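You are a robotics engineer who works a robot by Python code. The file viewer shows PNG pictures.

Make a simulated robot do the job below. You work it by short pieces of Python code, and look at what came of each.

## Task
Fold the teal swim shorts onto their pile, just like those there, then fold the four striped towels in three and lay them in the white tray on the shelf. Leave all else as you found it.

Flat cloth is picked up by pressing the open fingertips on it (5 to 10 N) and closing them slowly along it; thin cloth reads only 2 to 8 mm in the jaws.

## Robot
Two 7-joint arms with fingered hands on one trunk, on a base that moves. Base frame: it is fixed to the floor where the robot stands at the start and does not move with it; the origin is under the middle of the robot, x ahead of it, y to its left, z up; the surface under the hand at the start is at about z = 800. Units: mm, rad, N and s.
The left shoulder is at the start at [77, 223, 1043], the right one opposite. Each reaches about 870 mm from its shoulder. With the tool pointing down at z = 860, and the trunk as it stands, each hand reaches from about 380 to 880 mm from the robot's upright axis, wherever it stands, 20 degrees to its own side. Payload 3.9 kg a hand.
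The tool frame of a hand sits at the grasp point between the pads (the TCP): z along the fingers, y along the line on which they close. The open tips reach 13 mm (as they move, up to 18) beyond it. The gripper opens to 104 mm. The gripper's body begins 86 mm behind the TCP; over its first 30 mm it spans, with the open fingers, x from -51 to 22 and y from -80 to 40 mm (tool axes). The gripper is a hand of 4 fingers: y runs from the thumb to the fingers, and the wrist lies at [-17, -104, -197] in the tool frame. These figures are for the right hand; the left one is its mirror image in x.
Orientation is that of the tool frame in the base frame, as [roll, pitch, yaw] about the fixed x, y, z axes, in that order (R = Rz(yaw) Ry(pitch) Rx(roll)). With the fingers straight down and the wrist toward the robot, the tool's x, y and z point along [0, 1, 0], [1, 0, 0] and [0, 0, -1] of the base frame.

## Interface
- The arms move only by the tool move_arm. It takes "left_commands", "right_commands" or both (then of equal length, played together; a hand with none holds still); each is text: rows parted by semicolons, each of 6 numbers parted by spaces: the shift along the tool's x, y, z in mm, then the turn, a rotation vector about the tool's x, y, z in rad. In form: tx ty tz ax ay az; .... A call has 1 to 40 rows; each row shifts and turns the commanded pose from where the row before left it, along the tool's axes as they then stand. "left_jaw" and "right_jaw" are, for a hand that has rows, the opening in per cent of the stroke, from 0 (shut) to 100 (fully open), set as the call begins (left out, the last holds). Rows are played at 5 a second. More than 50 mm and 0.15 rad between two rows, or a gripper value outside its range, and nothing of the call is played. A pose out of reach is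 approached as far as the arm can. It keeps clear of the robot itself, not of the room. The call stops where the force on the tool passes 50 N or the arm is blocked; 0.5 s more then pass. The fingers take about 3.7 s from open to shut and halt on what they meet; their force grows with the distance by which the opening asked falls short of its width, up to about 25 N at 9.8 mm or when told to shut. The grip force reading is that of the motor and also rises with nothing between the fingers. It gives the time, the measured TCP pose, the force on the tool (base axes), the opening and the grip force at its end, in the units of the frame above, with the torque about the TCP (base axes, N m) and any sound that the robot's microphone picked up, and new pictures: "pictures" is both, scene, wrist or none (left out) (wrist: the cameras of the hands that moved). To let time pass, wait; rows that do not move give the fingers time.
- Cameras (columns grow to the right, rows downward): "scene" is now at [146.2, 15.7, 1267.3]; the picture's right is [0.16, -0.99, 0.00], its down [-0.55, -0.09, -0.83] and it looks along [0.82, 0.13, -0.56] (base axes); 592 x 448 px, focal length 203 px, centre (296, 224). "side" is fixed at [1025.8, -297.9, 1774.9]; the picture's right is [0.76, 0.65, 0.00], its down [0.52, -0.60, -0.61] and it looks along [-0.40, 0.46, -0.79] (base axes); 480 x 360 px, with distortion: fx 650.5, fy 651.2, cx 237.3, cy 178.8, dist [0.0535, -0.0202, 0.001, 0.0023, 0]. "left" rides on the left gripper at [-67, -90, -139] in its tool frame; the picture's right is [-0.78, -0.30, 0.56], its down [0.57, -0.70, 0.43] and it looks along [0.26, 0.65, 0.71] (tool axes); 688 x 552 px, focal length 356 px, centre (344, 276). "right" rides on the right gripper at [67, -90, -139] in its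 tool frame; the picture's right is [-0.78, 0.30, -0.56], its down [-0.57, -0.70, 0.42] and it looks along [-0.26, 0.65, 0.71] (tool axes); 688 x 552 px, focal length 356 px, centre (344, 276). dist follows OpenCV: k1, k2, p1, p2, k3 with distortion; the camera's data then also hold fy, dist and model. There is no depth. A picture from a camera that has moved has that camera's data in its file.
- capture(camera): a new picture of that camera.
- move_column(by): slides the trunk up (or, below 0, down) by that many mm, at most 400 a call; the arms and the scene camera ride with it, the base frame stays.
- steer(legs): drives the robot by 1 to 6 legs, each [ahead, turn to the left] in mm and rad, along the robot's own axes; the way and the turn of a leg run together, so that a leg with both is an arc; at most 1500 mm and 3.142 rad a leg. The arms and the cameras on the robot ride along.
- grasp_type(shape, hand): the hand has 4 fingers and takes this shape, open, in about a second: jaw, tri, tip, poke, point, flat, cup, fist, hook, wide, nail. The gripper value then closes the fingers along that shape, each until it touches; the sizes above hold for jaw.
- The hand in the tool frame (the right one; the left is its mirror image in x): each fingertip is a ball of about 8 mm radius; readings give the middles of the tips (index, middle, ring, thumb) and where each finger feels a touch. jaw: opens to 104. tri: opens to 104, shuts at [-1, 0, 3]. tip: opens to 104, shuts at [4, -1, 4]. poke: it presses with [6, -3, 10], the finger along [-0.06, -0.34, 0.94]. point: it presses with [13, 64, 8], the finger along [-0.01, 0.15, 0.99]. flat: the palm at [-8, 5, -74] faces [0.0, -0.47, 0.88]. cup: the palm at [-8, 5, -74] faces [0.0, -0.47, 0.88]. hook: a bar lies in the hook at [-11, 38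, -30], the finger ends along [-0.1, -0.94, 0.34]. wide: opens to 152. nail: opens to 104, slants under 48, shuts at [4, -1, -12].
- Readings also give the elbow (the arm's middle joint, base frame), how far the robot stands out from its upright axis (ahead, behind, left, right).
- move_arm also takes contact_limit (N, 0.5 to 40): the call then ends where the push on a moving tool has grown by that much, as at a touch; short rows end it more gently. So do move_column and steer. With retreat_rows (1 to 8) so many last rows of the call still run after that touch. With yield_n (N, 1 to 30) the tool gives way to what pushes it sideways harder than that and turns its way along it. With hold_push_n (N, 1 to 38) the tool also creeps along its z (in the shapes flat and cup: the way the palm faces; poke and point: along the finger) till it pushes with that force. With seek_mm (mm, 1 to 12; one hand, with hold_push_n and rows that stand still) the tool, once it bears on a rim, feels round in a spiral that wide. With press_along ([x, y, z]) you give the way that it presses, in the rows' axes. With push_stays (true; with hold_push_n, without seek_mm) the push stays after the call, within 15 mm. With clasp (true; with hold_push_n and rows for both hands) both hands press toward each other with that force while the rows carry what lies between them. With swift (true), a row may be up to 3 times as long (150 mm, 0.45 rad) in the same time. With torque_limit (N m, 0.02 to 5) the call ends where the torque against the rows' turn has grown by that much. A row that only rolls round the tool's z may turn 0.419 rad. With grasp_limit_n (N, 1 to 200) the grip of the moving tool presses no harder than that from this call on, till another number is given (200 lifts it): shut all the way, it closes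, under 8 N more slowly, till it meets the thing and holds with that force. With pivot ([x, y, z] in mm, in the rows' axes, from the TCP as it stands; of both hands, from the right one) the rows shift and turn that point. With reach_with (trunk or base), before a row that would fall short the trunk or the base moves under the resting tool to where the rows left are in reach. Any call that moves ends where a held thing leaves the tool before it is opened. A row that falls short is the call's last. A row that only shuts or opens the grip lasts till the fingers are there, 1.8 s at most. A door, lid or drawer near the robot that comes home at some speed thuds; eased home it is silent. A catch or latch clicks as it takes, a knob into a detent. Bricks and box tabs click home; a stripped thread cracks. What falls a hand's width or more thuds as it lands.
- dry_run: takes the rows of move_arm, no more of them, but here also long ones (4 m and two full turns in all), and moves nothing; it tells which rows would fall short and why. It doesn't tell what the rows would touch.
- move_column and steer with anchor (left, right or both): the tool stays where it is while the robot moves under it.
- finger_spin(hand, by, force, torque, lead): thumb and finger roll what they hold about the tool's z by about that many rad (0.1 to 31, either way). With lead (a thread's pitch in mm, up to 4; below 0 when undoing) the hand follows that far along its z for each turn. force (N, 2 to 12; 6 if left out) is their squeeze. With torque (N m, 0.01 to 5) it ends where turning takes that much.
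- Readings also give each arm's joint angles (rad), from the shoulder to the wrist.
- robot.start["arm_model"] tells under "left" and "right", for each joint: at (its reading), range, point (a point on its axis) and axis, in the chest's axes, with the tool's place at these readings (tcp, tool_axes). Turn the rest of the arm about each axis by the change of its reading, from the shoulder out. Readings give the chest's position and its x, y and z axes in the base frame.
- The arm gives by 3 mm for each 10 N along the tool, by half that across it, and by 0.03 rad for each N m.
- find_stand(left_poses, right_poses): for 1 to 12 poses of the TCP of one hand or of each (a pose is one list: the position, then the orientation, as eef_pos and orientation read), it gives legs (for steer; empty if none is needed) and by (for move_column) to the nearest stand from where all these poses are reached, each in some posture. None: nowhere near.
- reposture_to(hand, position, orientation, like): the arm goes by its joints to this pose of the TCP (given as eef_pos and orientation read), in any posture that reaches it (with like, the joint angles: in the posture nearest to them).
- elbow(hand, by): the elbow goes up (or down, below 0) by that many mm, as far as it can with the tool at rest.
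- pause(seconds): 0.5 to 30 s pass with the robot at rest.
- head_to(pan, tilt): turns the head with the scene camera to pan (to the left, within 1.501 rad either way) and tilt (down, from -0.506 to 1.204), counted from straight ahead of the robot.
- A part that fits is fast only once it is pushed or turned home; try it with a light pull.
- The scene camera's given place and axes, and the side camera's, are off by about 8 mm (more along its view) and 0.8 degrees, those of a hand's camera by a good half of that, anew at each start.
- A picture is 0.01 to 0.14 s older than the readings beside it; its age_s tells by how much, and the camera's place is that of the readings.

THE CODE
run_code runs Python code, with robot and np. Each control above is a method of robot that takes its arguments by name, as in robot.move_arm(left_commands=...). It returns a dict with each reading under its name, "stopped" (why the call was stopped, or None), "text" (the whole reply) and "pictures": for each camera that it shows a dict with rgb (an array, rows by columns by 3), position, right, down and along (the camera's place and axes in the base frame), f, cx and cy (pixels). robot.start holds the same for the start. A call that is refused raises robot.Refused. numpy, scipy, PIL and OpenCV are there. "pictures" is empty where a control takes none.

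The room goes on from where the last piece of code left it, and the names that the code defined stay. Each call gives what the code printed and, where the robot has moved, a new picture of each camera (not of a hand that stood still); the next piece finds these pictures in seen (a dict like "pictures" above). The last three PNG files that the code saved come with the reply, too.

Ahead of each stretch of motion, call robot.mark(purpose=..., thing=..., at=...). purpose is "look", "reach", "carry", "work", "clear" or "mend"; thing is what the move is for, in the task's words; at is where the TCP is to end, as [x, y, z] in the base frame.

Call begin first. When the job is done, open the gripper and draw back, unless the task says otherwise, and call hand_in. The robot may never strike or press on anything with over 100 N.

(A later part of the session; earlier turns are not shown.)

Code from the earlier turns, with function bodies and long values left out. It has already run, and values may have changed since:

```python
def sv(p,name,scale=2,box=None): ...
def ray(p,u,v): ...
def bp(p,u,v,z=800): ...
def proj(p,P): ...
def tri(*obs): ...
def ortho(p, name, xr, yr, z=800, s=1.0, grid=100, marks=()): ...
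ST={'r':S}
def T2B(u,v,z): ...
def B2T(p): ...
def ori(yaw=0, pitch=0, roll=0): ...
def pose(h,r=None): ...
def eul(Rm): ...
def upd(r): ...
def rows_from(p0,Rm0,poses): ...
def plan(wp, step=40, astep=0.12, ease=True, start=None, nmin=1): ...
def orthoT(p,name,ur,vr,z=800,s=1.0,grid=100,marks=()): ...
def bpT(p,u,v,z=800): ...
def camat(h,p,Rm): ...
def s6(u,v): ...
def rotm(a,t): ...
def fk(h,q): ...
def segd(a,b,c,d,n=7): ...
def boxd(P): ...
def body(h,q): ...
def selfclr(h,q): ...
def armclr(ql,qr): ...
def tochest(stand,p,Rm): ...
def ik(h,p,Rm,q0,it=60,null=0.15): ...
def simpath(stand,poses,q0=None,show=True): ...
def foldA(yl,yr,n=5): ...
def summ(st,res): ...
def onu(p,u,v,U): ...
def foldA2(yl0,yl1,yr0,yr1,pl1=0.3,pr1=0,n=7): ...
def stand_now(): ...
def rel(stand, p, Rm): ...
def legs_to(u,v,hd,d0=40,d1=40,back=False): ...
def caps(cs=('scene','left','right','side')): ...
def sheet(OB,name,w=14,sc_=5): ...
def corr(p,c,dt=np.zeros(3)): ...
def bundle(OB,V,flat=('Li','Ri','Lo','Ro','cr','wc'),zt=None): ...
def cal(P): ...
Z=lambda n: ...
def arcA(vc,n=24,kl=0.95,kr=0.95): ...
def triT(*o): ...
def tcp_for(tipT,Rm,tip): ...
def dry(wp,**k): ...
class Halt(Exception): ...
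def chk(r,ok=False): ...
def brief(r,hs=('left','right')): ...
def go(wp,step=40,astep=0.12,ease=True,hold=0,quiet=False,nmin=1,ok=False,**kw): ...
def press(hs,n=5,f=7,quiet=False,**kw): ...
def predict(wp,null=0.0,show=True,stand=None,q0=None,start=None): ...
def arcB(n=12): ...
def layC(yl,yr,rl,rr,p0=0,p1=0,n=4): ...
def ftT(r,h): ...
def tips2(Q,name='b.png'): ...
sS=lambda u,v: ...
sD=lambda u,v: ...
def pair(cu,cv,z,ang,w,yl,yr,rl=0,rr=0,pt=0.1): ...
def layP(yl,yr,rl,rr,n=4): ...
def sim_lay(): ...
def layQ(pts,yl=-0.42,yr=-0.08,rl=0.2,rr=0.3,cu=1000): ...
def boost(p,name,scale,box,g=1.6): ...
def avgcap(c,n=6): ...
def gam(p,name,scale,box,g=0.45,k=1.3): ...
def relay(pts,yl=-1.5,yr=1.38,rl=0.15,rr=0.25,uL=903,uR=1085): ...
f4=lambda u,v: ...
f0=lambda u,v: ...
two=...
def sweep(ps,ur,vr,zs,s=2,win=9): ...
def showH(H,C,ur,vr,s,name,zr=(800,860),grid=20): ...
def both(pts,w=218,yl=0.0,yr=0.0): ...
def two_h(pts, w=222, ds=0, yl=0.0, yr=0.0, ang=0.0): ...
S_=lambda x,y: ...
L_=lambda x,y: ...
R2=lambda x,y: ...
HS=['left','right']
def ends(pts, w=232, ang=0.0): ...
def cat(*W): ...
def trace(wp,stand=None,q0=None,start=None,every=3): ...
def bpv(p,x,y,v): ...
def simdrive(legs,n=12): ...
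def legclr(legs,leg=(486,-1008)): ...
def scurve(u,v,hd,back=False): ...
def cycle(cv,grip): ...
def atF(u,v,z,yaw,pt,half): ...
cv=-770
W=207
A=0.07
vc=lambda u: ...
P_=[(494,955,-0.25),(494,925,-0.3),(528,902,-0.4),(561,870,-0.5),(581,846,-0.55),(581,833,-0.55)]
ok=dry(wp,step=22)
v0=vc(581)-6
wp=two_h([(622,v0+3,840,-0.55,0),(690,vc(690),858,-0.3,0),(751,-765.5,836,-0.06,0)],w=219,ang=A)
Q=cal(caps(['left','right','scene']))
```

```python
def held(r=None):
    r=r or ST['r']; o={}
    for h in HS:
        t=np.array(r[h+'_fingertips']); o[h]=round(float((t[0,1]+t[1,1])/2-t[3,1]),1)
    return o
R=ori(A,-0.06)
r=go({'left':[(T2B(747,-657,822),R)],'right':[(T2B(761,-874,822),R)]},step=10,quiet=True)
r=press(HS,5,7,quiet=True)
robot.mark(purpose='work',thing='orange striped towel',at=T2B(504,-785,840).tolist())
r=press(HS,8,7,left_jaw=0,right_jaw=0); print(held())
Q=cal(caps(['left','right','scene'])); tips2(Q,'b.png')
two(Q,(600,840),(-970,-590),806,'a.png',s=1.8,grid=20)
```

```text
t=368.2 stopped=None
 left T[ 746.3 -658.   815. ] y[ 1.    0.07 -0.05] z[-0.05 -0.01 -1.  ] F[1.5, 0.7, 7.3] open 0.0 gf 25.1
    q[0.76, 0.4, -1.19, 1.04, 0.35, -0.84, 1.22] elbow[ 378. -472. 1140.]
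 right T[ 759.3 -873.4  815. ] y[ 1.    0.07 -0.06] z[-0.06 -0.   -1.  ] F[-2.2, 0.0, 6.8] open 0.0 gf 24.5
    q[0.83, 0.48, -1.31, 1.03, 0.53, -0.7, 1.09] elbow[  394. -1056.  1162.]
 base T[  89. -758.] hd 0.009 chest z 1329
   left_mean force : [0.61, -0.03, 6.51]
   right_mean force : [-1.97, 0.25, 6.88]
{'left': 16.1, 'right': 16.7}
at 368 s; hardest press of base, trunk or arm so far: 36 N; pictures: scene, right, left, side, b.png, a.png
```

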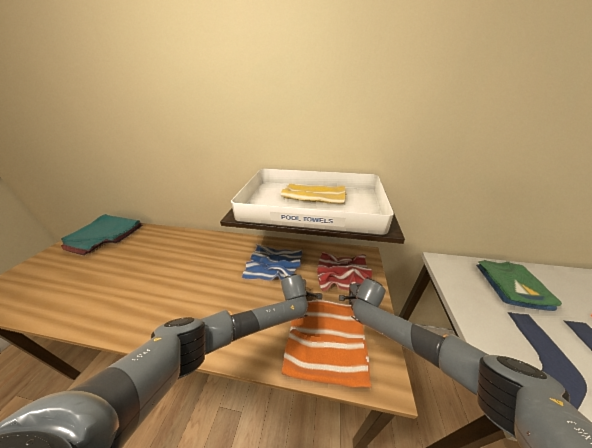

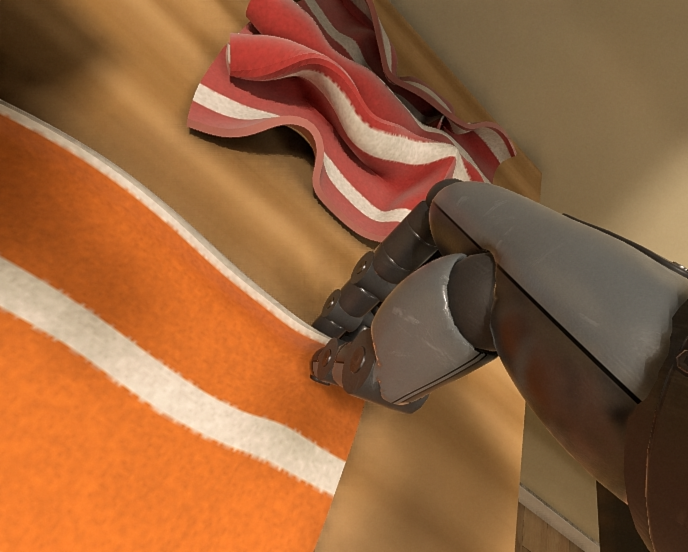

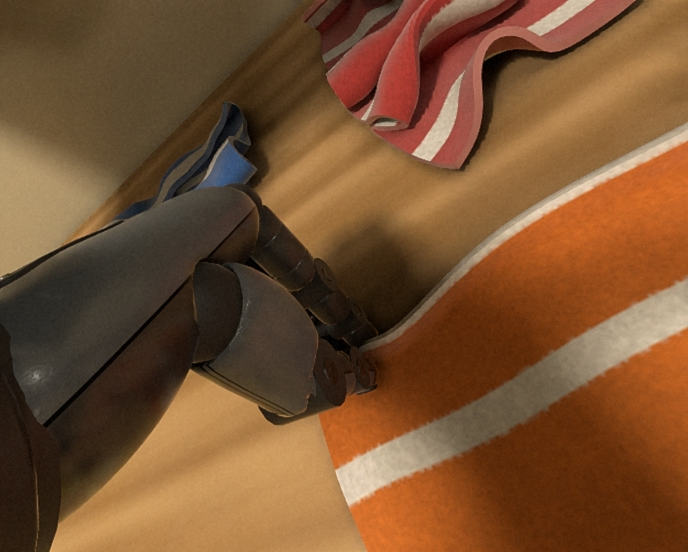

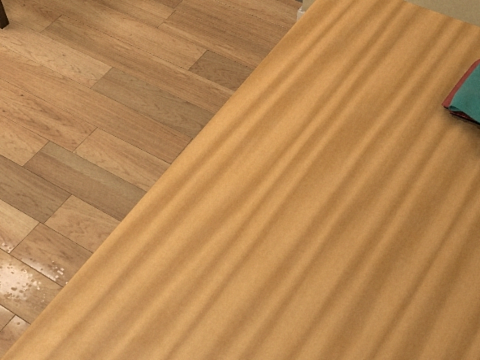

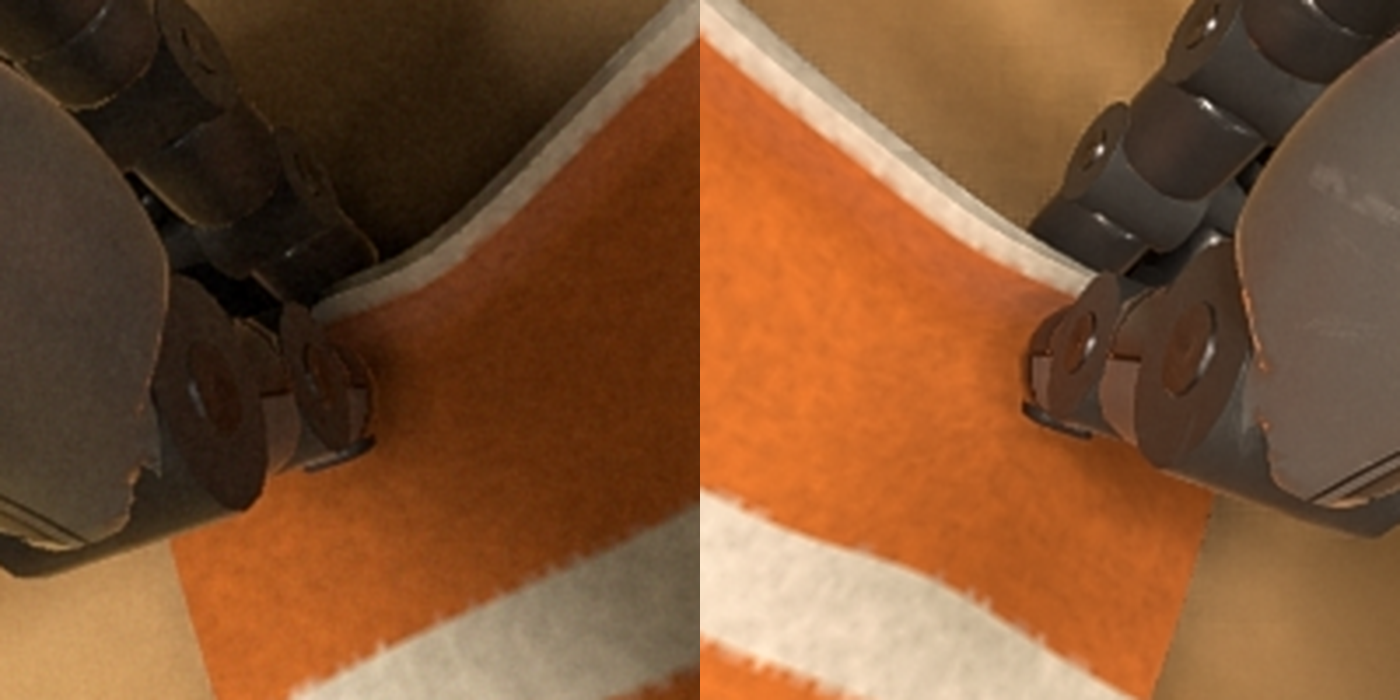

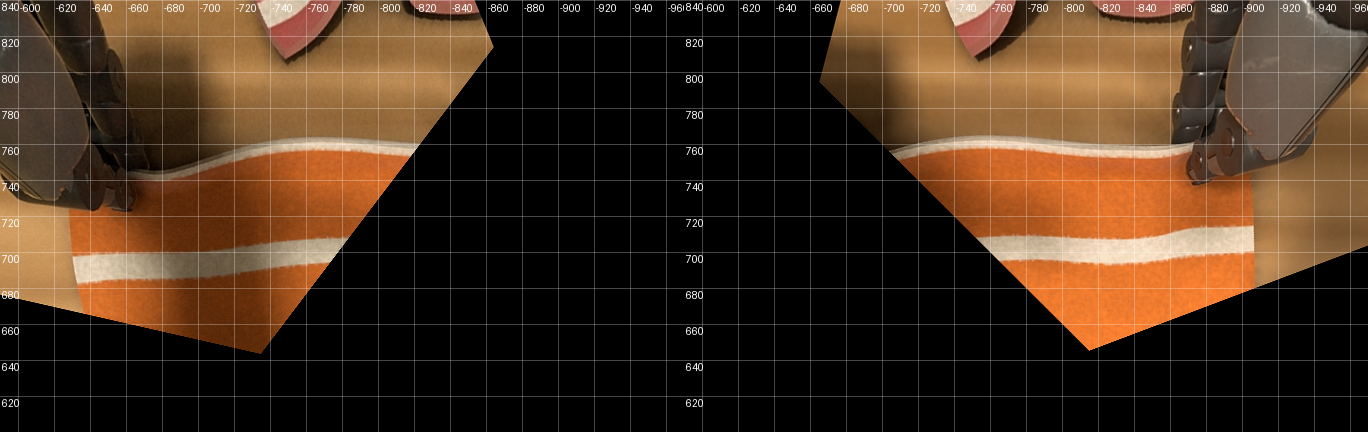

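```python
P_=[(749,843,-0.05),(709,895,0.05),(636,925,0.2),(567,907,0.35),(526,870,0.5),(512,844,0.55)]
wp=two_h([(u,vc(u)+1,z,pt,0) for u,z,pt in P_],w=216,ang=A)
predict(wp); ok=dry(wp,step=24)
if ok:
    r=go(wp,step=24)
    Q=cal(caps(['left','right','scene']))
    gam(Q['scene'],'s.png',6,(250,290,410,430),g=0.8,k=1.0)
    orthoT(Q['scene'],'a.png',(420,720),(-970,-590),z=818,s=2.5,grid=20)
```

```text
{'err': 0.0, 'elbz': 1095.47, 'self': 105.96, 'arms': 45.87, 'lim': 0.74, 'q4': 2.01, 'shelf': 98.5, 'wall': 382.18} {'left': ([0.2, 0.7, -1.43, 1.72, -0.98, -1.27, 2.01], [219.0, -372.0, 1095.0]), 'right': ([0.12, 0.9, -1.29, 1.76, -1.09, -0.99, 2.09], [203.0, -1189.0, 1130.0])}
15 rows: every row is in reach
t=371.7 stopped=None
 left T[ 504.3 -674.7  840.2] y[0.85 0.06 0.52] z[ 0.52  0.04 -0.85] F[0.1, 0.6, 0.3] open 0.0 gf 25.2
    q[0.19, 0.69, -1.42, 1.71, -0.98, -1.26, 2.0] elbow[ 217. -373. 1094.]
 right T[ 519.6 -892.4  839.5] y[0.85 0.06 0.52] z[ 0.52  0.04 -0.85] F[0.1, 0.4, 0.3] open 0.0 gf 24.2
    q[0.1, 0.9, -1.28, 1.74, -1.12, -0.97, 2.1] elbow[  198. -1186.  1128.]
 base T[  89. -758.] hd 0.009 chest z 1329
at 372 s; hardest press of base, trunk or arm so far: 36 N; pictures: scene, right, left, side, s.png, a.png
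```

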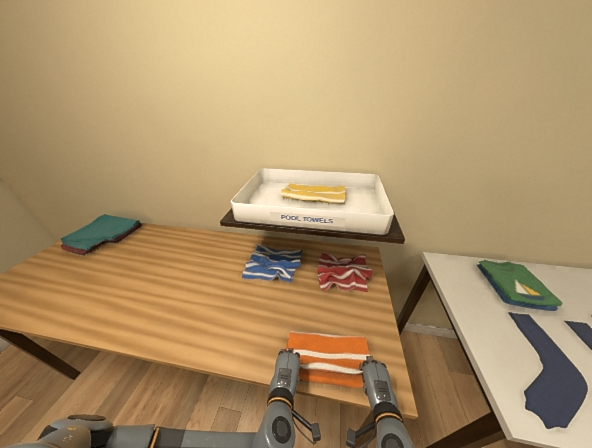

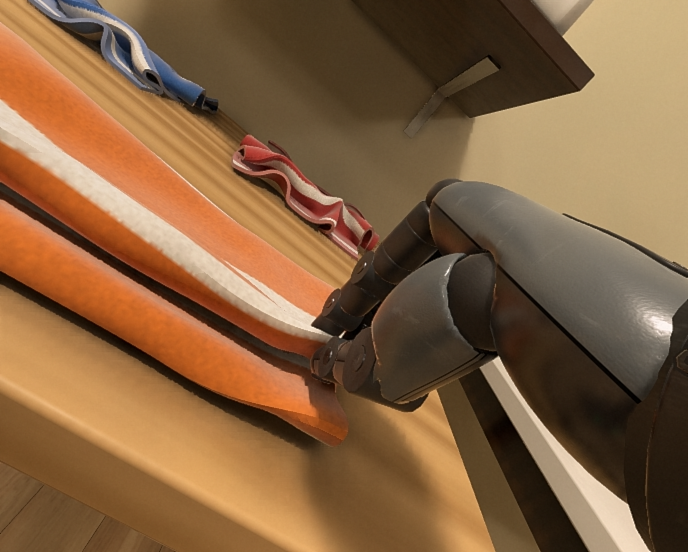

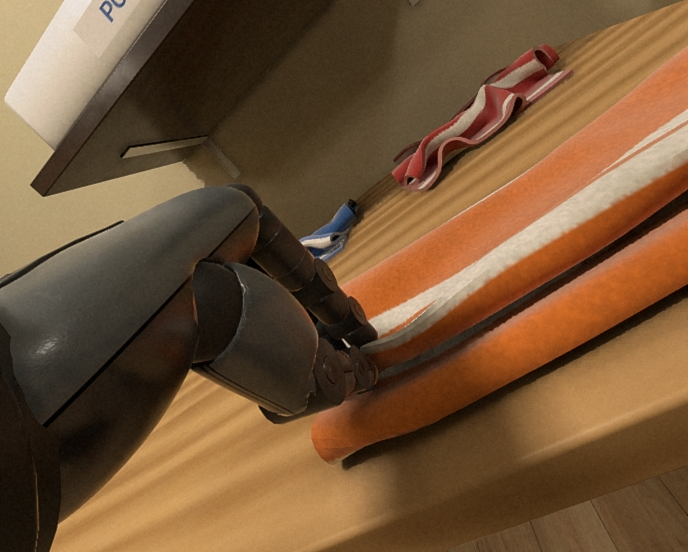

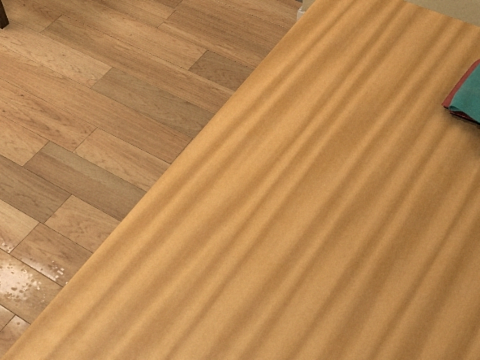

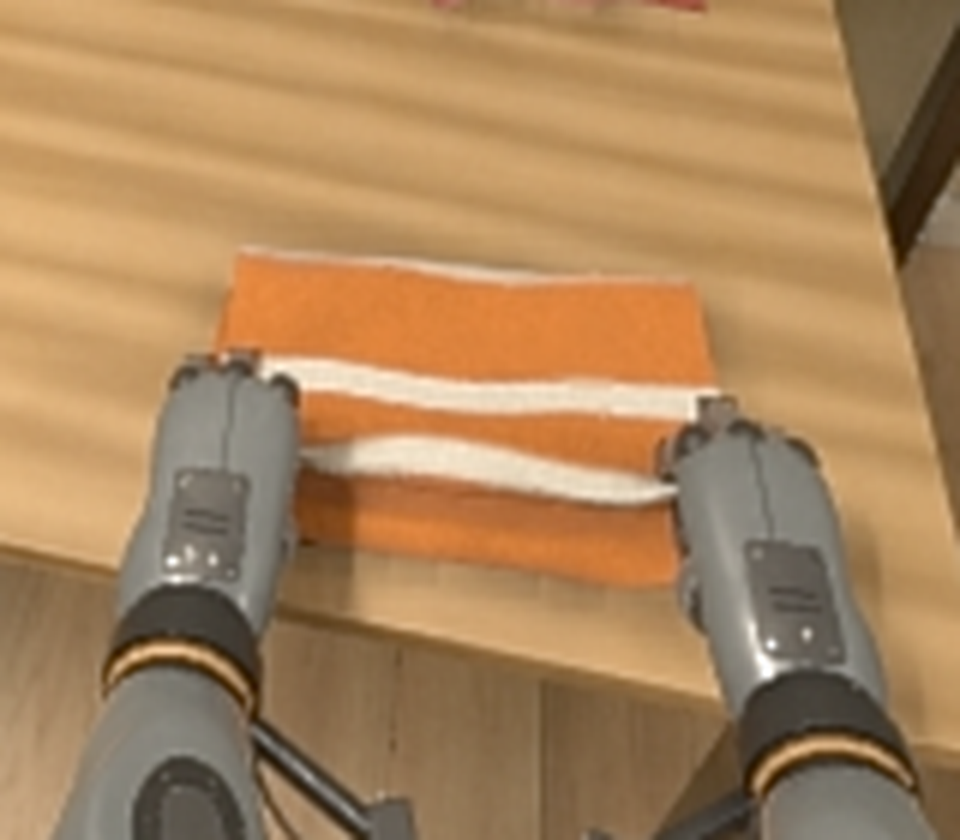

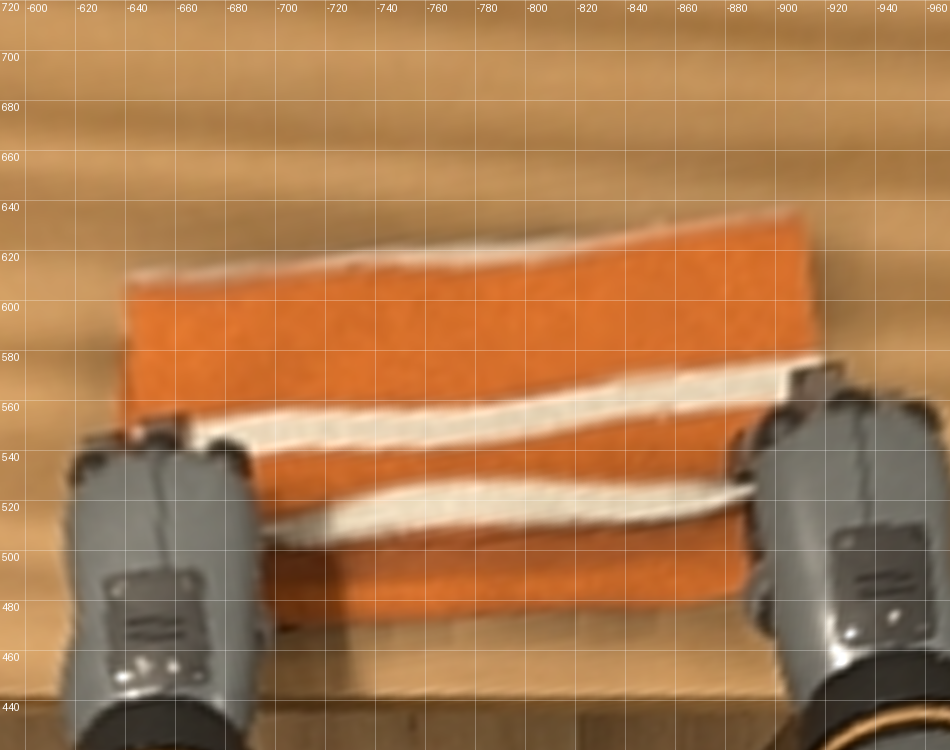

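```python
cvo=-781
for mid,um,zm in [(-0.15,552,885),(-0.35,545,890),(-0.5,535,895)]:
    a=two_h([(503,vc(503),848,0.45,0),(497,vc(497),875,0.1,0)],w=220,ang=A)
    m0=two_h([(520,cvo,890,mid*0.7,0)],w=228,yl=-0.3,yr=0.3,ang=A)
    m=two_h([(um,cvo,zm,mid,0)],w=234,yl=-0.85,yr=0.85,ang=A)
    wp=cat(a,m0,m,ends([(556,cvo,850,0.27,241)],ang=A)); predict(wp); dry(wp,astep=0.135)
```

```text
{'err': 0.0, 'elbz': 1097.28, 'self': 114.02, 'arms': 49.32, 'lim': 0.6, 'q4': 2.17, 'shelf': 180.11, 'wall': 533.1} {'left': ([0.72, 1.0, -1.27, 1.69, 2.12, -0.56, -1.35], [332.0, -326.0, 1217.0]), 'right': ([0.71, 1.0, -1.19, 1.51, 2.26, -0.82, -1.6], [340.0, -1187.0, 1217.0])}
18 rows: every row is in reach
{'err': 0.0, 'elbz': 1097.25, 'self': 113.98, 'arms': 49.3, 'lim': 0.7, 'q4': 2.17, 'shelf': 178.82, 'wall': 533.11} {'left': ([0.58, 0.96, -1.1, 1.71, 1.95, -0.64, -1.27], [310.0, -326.0, 1191.0]), 'right': ([0.62, 0.97, -1.06, 1.53, 2.14, -0.87, -1.54], [327.0, -1187.0, 1200.0])}
19 rows: every row is in reach
{'err': 0.0, 'elbz': 1097.27, 'self': 113.97, 'arms': 49.31, 'lim': 0.7, 'q4': 2.17, 'shelf': 177.28, 'wall': 533.11} {'left': ([0.5, 0.93, -1.01, 1.71, 1.86, -0.7, -1.24], [298.0, -328.0, 1176.0]), 'right': ([0.58, 0.96, -1.0, 1.53, 2.09, -0.9, -1.52], [320.0, -1186.0, 1192.0])}
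21 rows: every row is in reach
at 372 s; hardest press of base, trunk or arm so far: 36 N; pictures: scene, side
```

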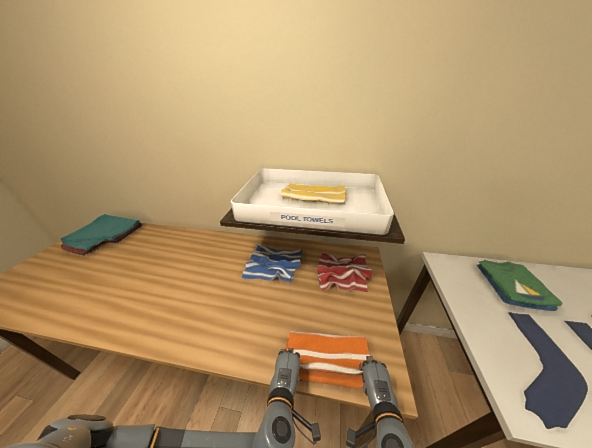

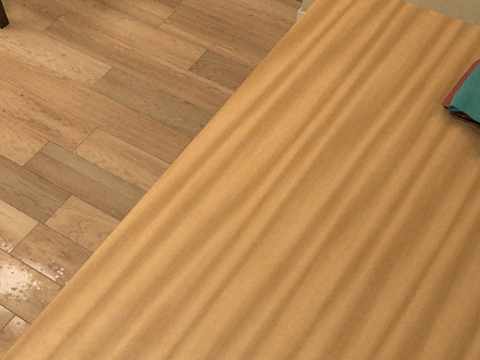

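```python
robot.mark(purpose='reach',thing='folded orange towel',at=T2B(556,cvo,850).tolist())
r=go(two_h([(512,vc(512)+1,844,0.5,0)],w=216,ang=A),nmin=3,left_jaw=22,right_jaw=22,quiet=True,ok=True)
a=two_h([(497,vc(497),843,0.36,0),(485,vc(485),850,0.2,0),(490,vc(490),878,0.05,0)],w=220,ang=A)
m0=two_h([(518,cvo,890,-0.2,0)],w=228,yl=-0.3,yr=0.3,ang=A)
m=two_h([(545,cvo,890,-0.3,0)],w=234,yl=-0.85,yr=0.85,ang=A)
r=go(a,step=12,quiet=True,ok=True)
wp=cat(m0,m,ends([(556,cvo,850,0.27,241)],ang=A)); predict(wp)
r=go(wp,astep=0.135,left_jaw=45,right_jaw=45)
Q=cal(caps(['left','right','scene']))
two(Q,(440,680),(-970,-590),806,'a.png',s=1.8,grid=20)
gam(Q['scene'],'s.png',6,(250,290,410,430),g=0.8,k=1.0)
```

```text
{'err': 0.0, 'elbz': 1121.43, 'self': 114.62, 'arms': 58.94, 'lim': 0.69, 'q4': 2.18, 'shelf': 179.68, 'wall': 533.11} {'left': ([0.61, 0.98, -1.14, 1.71, 1.99, -0.62, -1.29], [316.0, -325.0, 1197.0]), 'right': ([0.64, 0.98, -1.09, 1.52, 2.17, -0.86, -1.55], [330.0, -1188.0, 1204.0])}
t=378.4 stopped=None
 left T[ 548.1 -660.5  850.1] y[ 0.07 -0.96  0.27] z[ 0.02 -0.27 -0.96] F[0.4, 0.0, 0.0] open 46.1 gf 0.0
    q[0.61, 0.98, -1.14, 1.71, 1.99, -0.61, -1.29] elbow[ 317. -324. 1198.]
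 right T[ 564.5 -900.9  850.6] y[-0.07  0.96  0.27] z[-0.02  0.27 -0.96] F[-0.1, 0.2, 0.1] open 46.2 gf 0.0
    q[0.65, 0.98, -1.1, 1.51, 2.19, -0.87, -1.57] elbow[  330. -1185.  1206.]
 base T[  89. -758.] hd 0.009 chest z 1330
at 378 s; hardest press of base, trunk or arm so far: 36 N; pictures: scene, right, left, side, a.png, s.png
```

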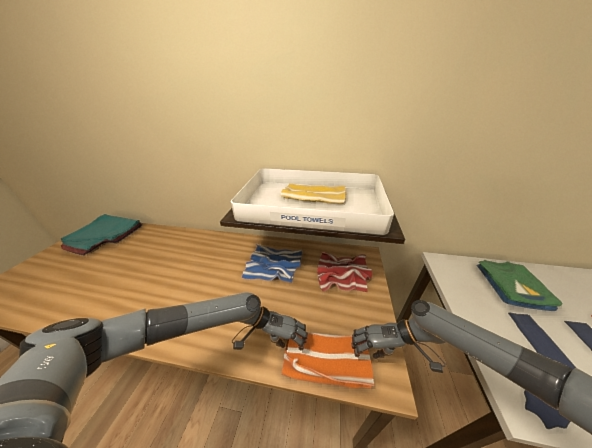

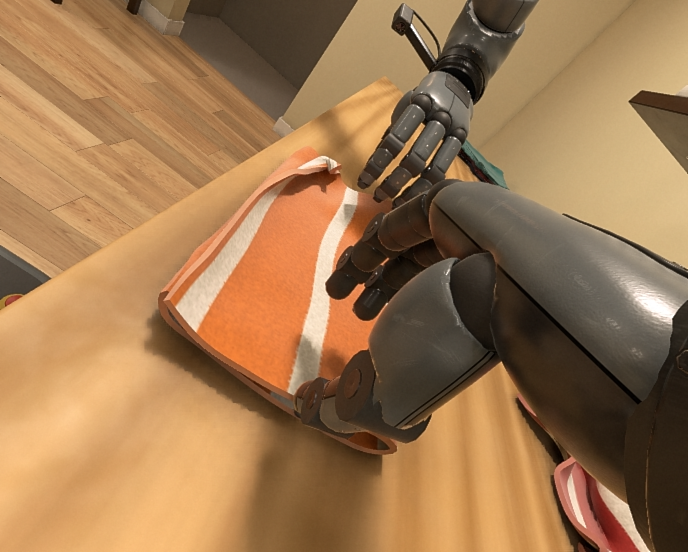

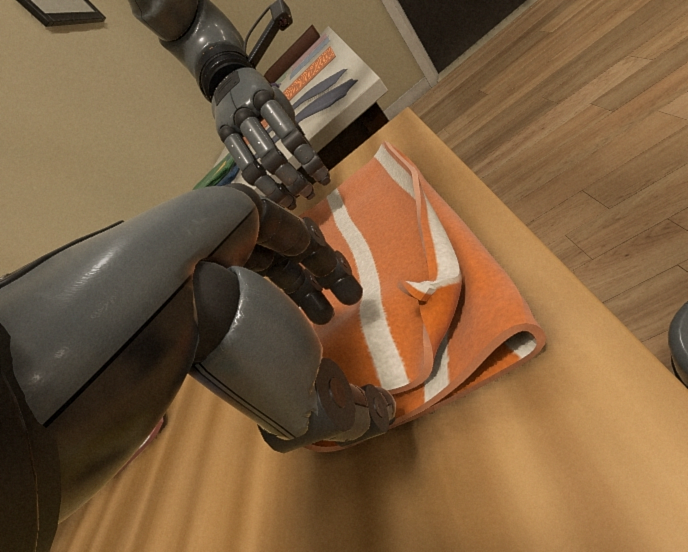

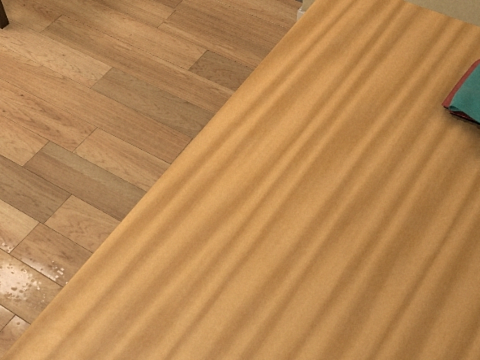

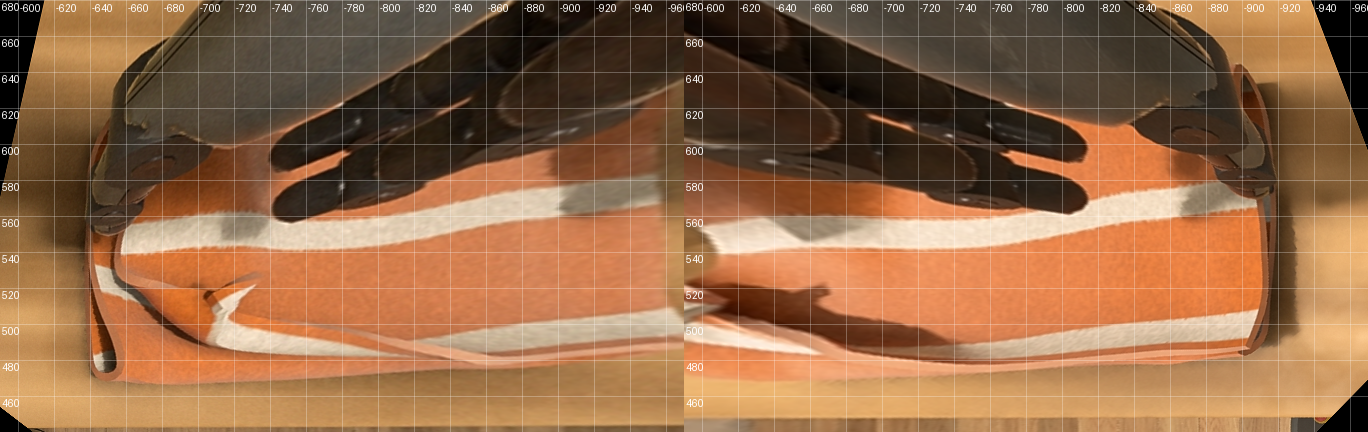

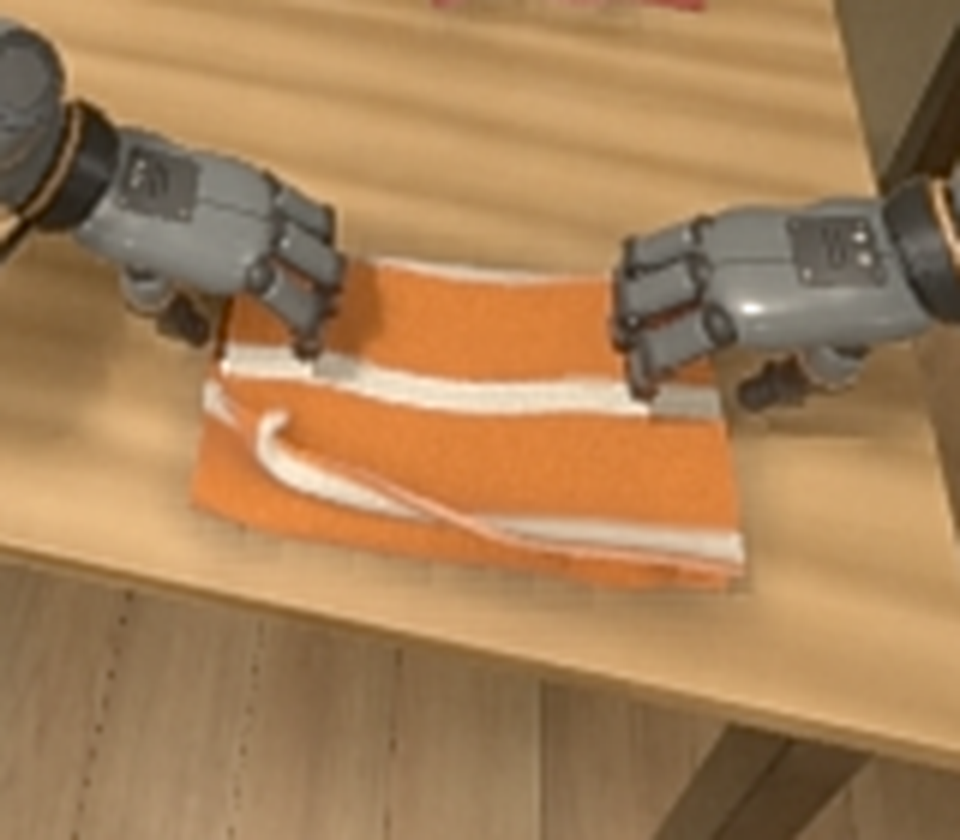

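```python
print(triT((Q['left'],404,285),(Q['scene'],297.7,359.3),(Q['right'],341,166)))
print(triT((Q['left'],457,278),(Q['scene'],294.5,368)))
gam(Q['left'],'l.png',5,(320,200,560,440),g=0.7,k=1.0)
gam(Q['right'],'r.png',8,(250,120,400,240),g=0.7,k=1.0)
p,Rm=pose('left')
for t in ST['r']['left_fingertips']: print(B2T(p+Rm@np.array(t)).round(1))
```

```text
[ 514. -686.  843.] [array([-5.2, -1.2]), array([-0.5, -0.5]), array([-3.8, -0. ])]
[ 514.13992296 -686.41280397  843.31756946]
[ 490. -681.  832.] [array([-4. ,  0.7]), array([-0.2,  0.7])]
[ 489.83988754 -681.14557034  831.72012214]
[ 540.5 -690.5  854.8]
[ 561.4 -690.7  854.6]
[ 582.3 -687.3  858.3]
[ 546.  -630.2  838.4]
at 378 s; hardest press of base, trunk or arm so far: 36 N; pictures: l.png, r.png
```

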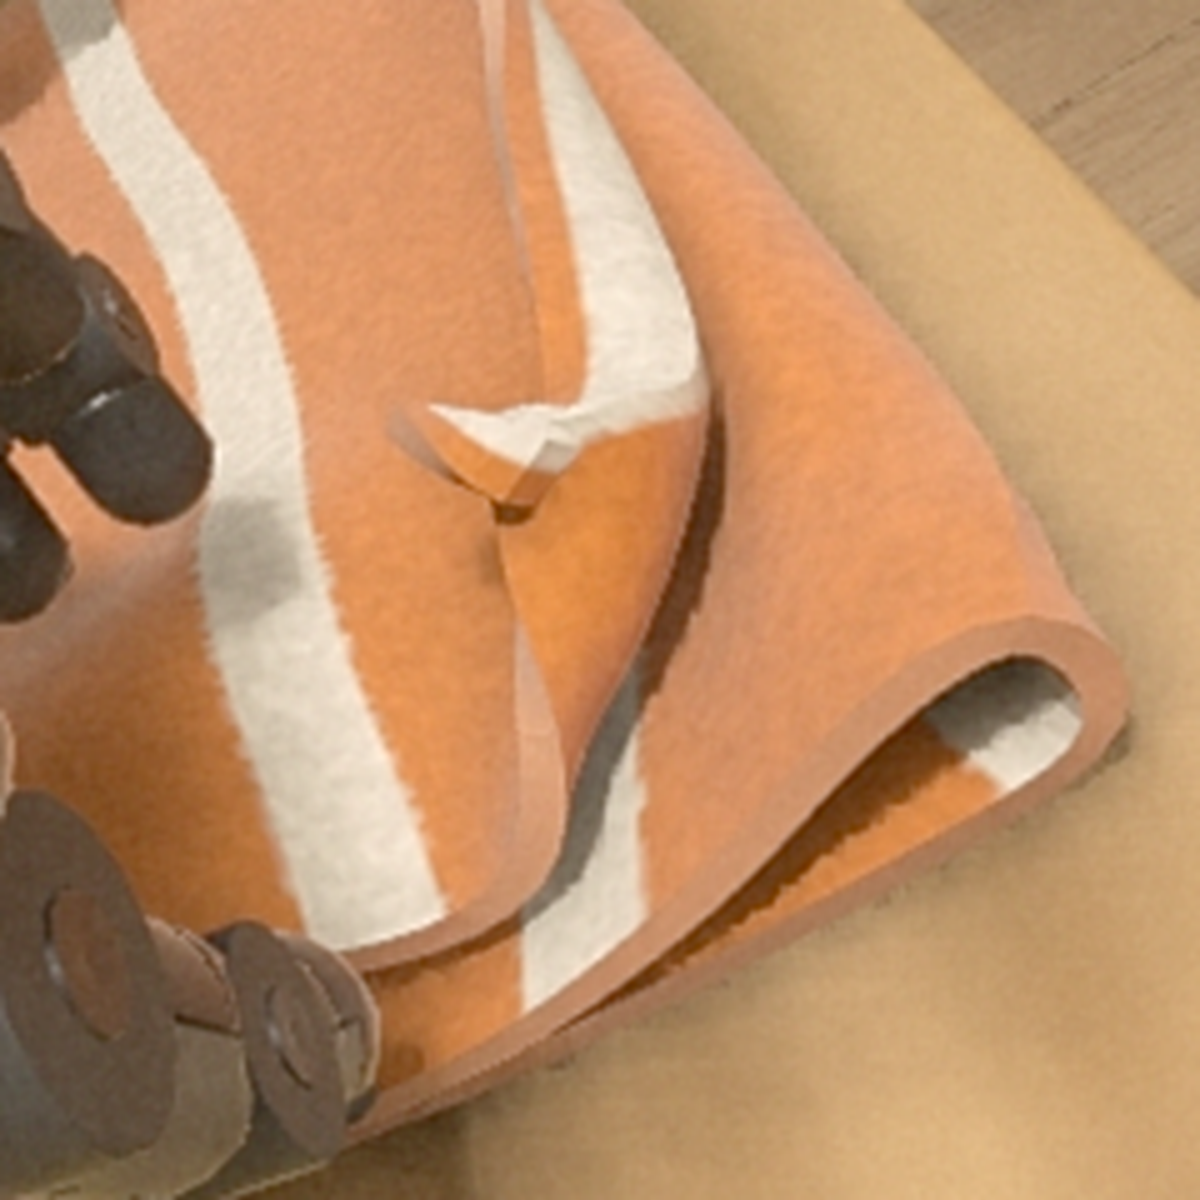

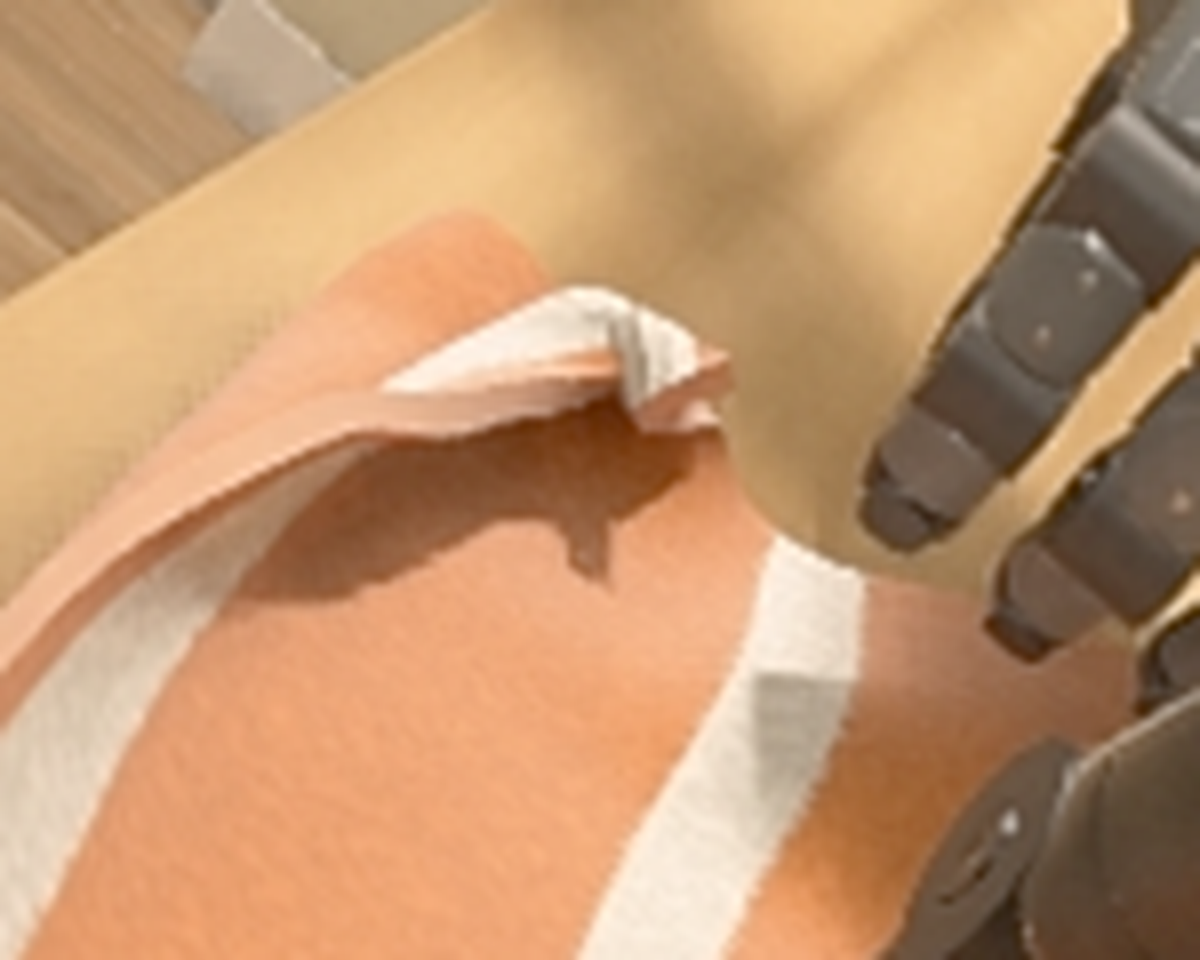

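```python
Rl=pose('left')[1]; off=B2T(pose('left')[0])-np.array([540.5,-690.5,854.8])
idx=lambda u,v,z:(T2B(*(np.array([u,v,z])+off)),Rl)
robot.mark(purpose='mend',thing='orange towel (turned-up corner)',at=idx(470,-652,838)[0].tolist())
wp={'left':[idx(536,-692,832),idx(505,-678,832),idx(482,-660,835),idx(466,-648,837)]}
predict(wp)
r=go(wp,step=10)
Q=cal(caps(['left','right','scene']))
gam(Q['scene'],'s.png',6,(250,290,410,430),g=0.8,k=1.0)
gam(Q['right'],'r.png',6,(220,90,420,240),g=0.7,k=1.0)
```

```text
{'err': 0.0, 'elbz': 1185.53, 'self': 167.89, 'arms': 170.72, 'lim': 0.83, 'q4': 1.87, 'shelf': 222.23, 'wall': 574.98} {'left': ([0.43, 1.15, -1.12, 1.87, 2.04, -0.55, -1.42], [264.0, -289.0, 1212.0])}
t=381.2 stopped=None
 left T[ 473.3 -618.6  832.5] y[ 0.07 -0.96  0.27] z[ 0.02 -0.27 -0.96] F[0.9, -0.2, 0.2] open 46.3 gf 0.1
    q[0.43, 1.14, -1.12, 1.88, 2.03, -0.55, -1.41] elbow[ 264. -289. 1212.]
 base T[  89. -758.] hd 0.009 chest z 1330
at 381 s; hardest press of base, trunk or arm so far: 36 N; pictures: scene, left, side, s.png, r.png
```

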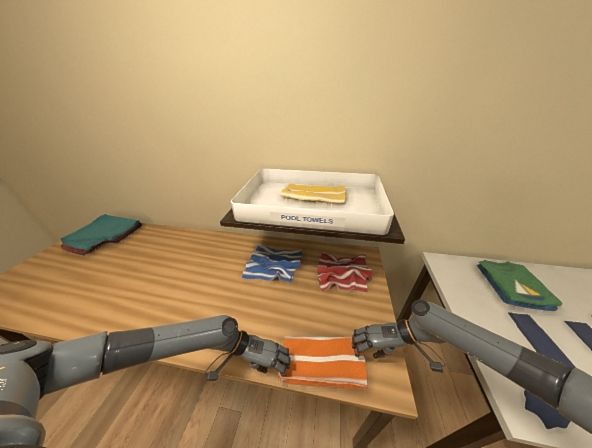

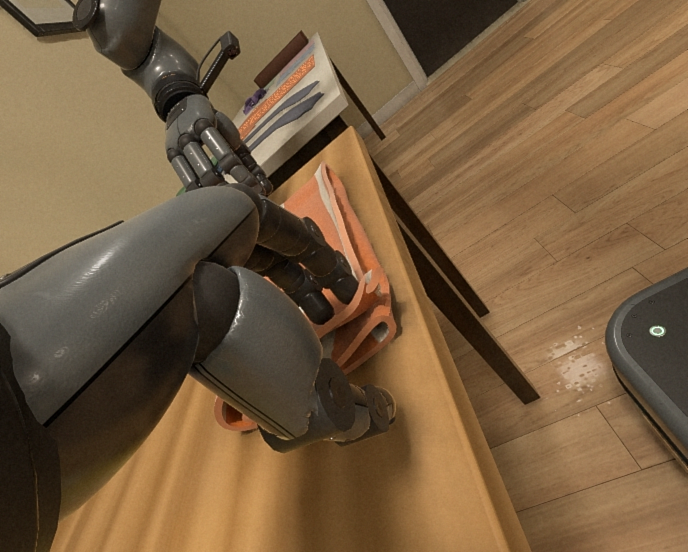

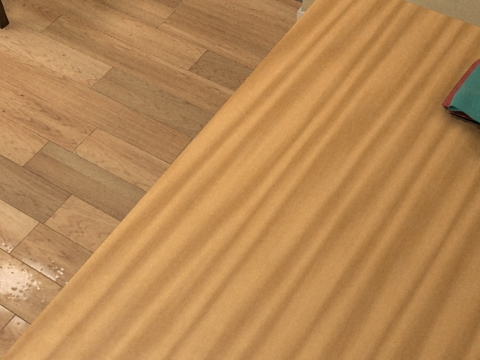

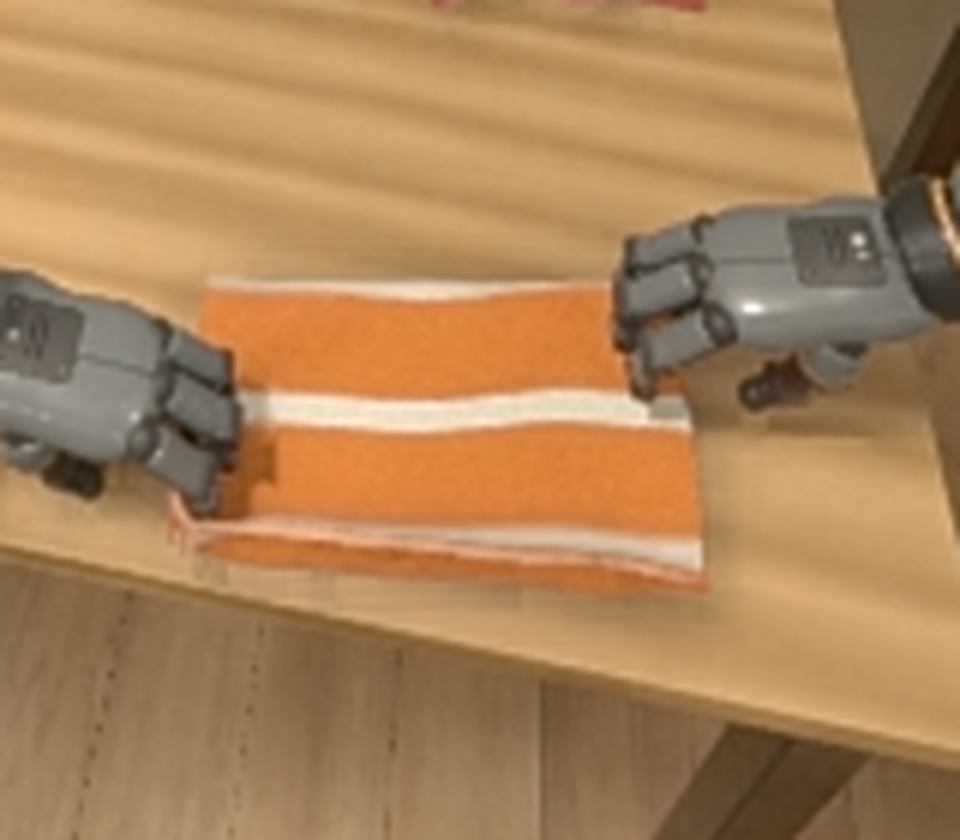

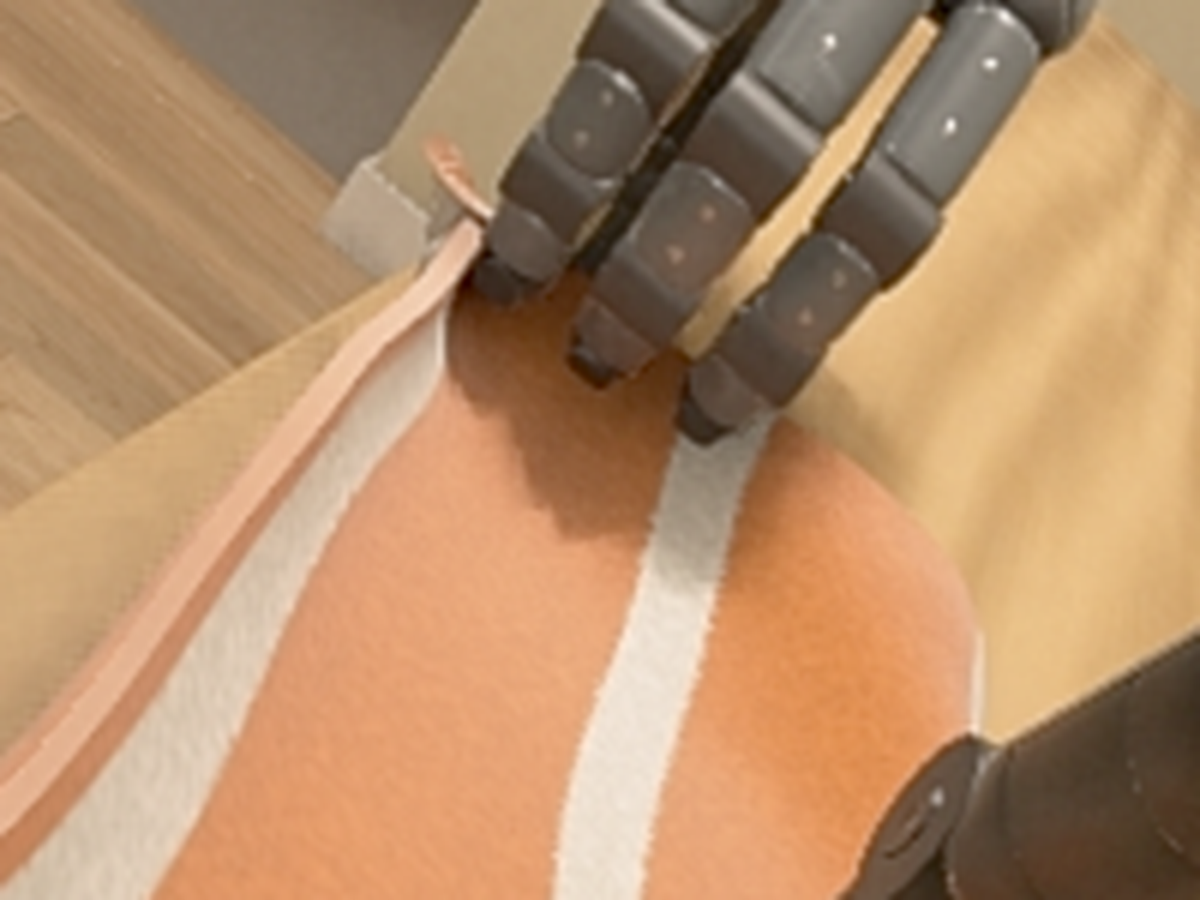

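```python
A2=0.14
e=ends([(545,-762,850,0.27,241)],ang=A2)
wp={'left':[idx(465,-646,850),idx(480,-650,868),e['left'][0]],'right':[pose('right'),pose('right'),e['right'][0]]}
predict(wp)
robot.mark(purpose='reach',thing='folded orange towel',at=e['left'][0][0].tolist())
r=go(wp,step=16)
Q=cal(caps(['left','right','scene']))
two(Q,(420,660),(-950,-570),806,'a.png',s=1.8,grid=20)
gam(Q['left'],'l.png',4,(300,200,600,460),g=0.7,k=1.0)
gam(Q['scene'],'s.png',6,(250,290,410,430),g=0.8,k=1.0)
```

```text
{'err': 0.0, 'elbz': 1201.76, 'self': 167.45, 'arms': 171.0, 'lim': 0.68, 'q4': 1.94, 'shelf': 169.68, 'wall': 525.19} {'left': ([0.55, 1.07, -1.15, 1.81, 1.97, -0.53, -1.25], [295.0, -306.0, 1208.0]), 'right': ([0.68, 0.94, -1.12, 1.5, 2.16, -0.89, -1.57], [342.0, -1176.0, 1202.0])}
t=383.0 stopped=None
 left T[ 528.  -643.3  848.9] y[ 0.13 -0.95  0.27] z[ 0.03 -0.27 -0.96] F[0.3, 0.4, -0.1] open 46.3 gf 0.0
    q[0.56, 1.06, -1.15, 1.8, 1.97, -0.53, -1.25] elbow[ 297. -306. 1207.]
 right T[ 561.8 -881.7  849.7] y[-0.14  0.96  0.26] z[-0.03  0.26 -0.96] F[0.1, 0.2, 0.1] open 46.2 gf 0.1
    q[0.68, 0.94, -1.12, 1.51, 2.15, -0.89, -1.56] elbow[  340. -1175.  1201.]
 base T[  89. -758.] hd 0.009 chest z 1330
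at 383 s; hardest press of base, trunk or arm so far: 36 N; pictures: scene, right, left, side, a.png, l.png, s.png
```

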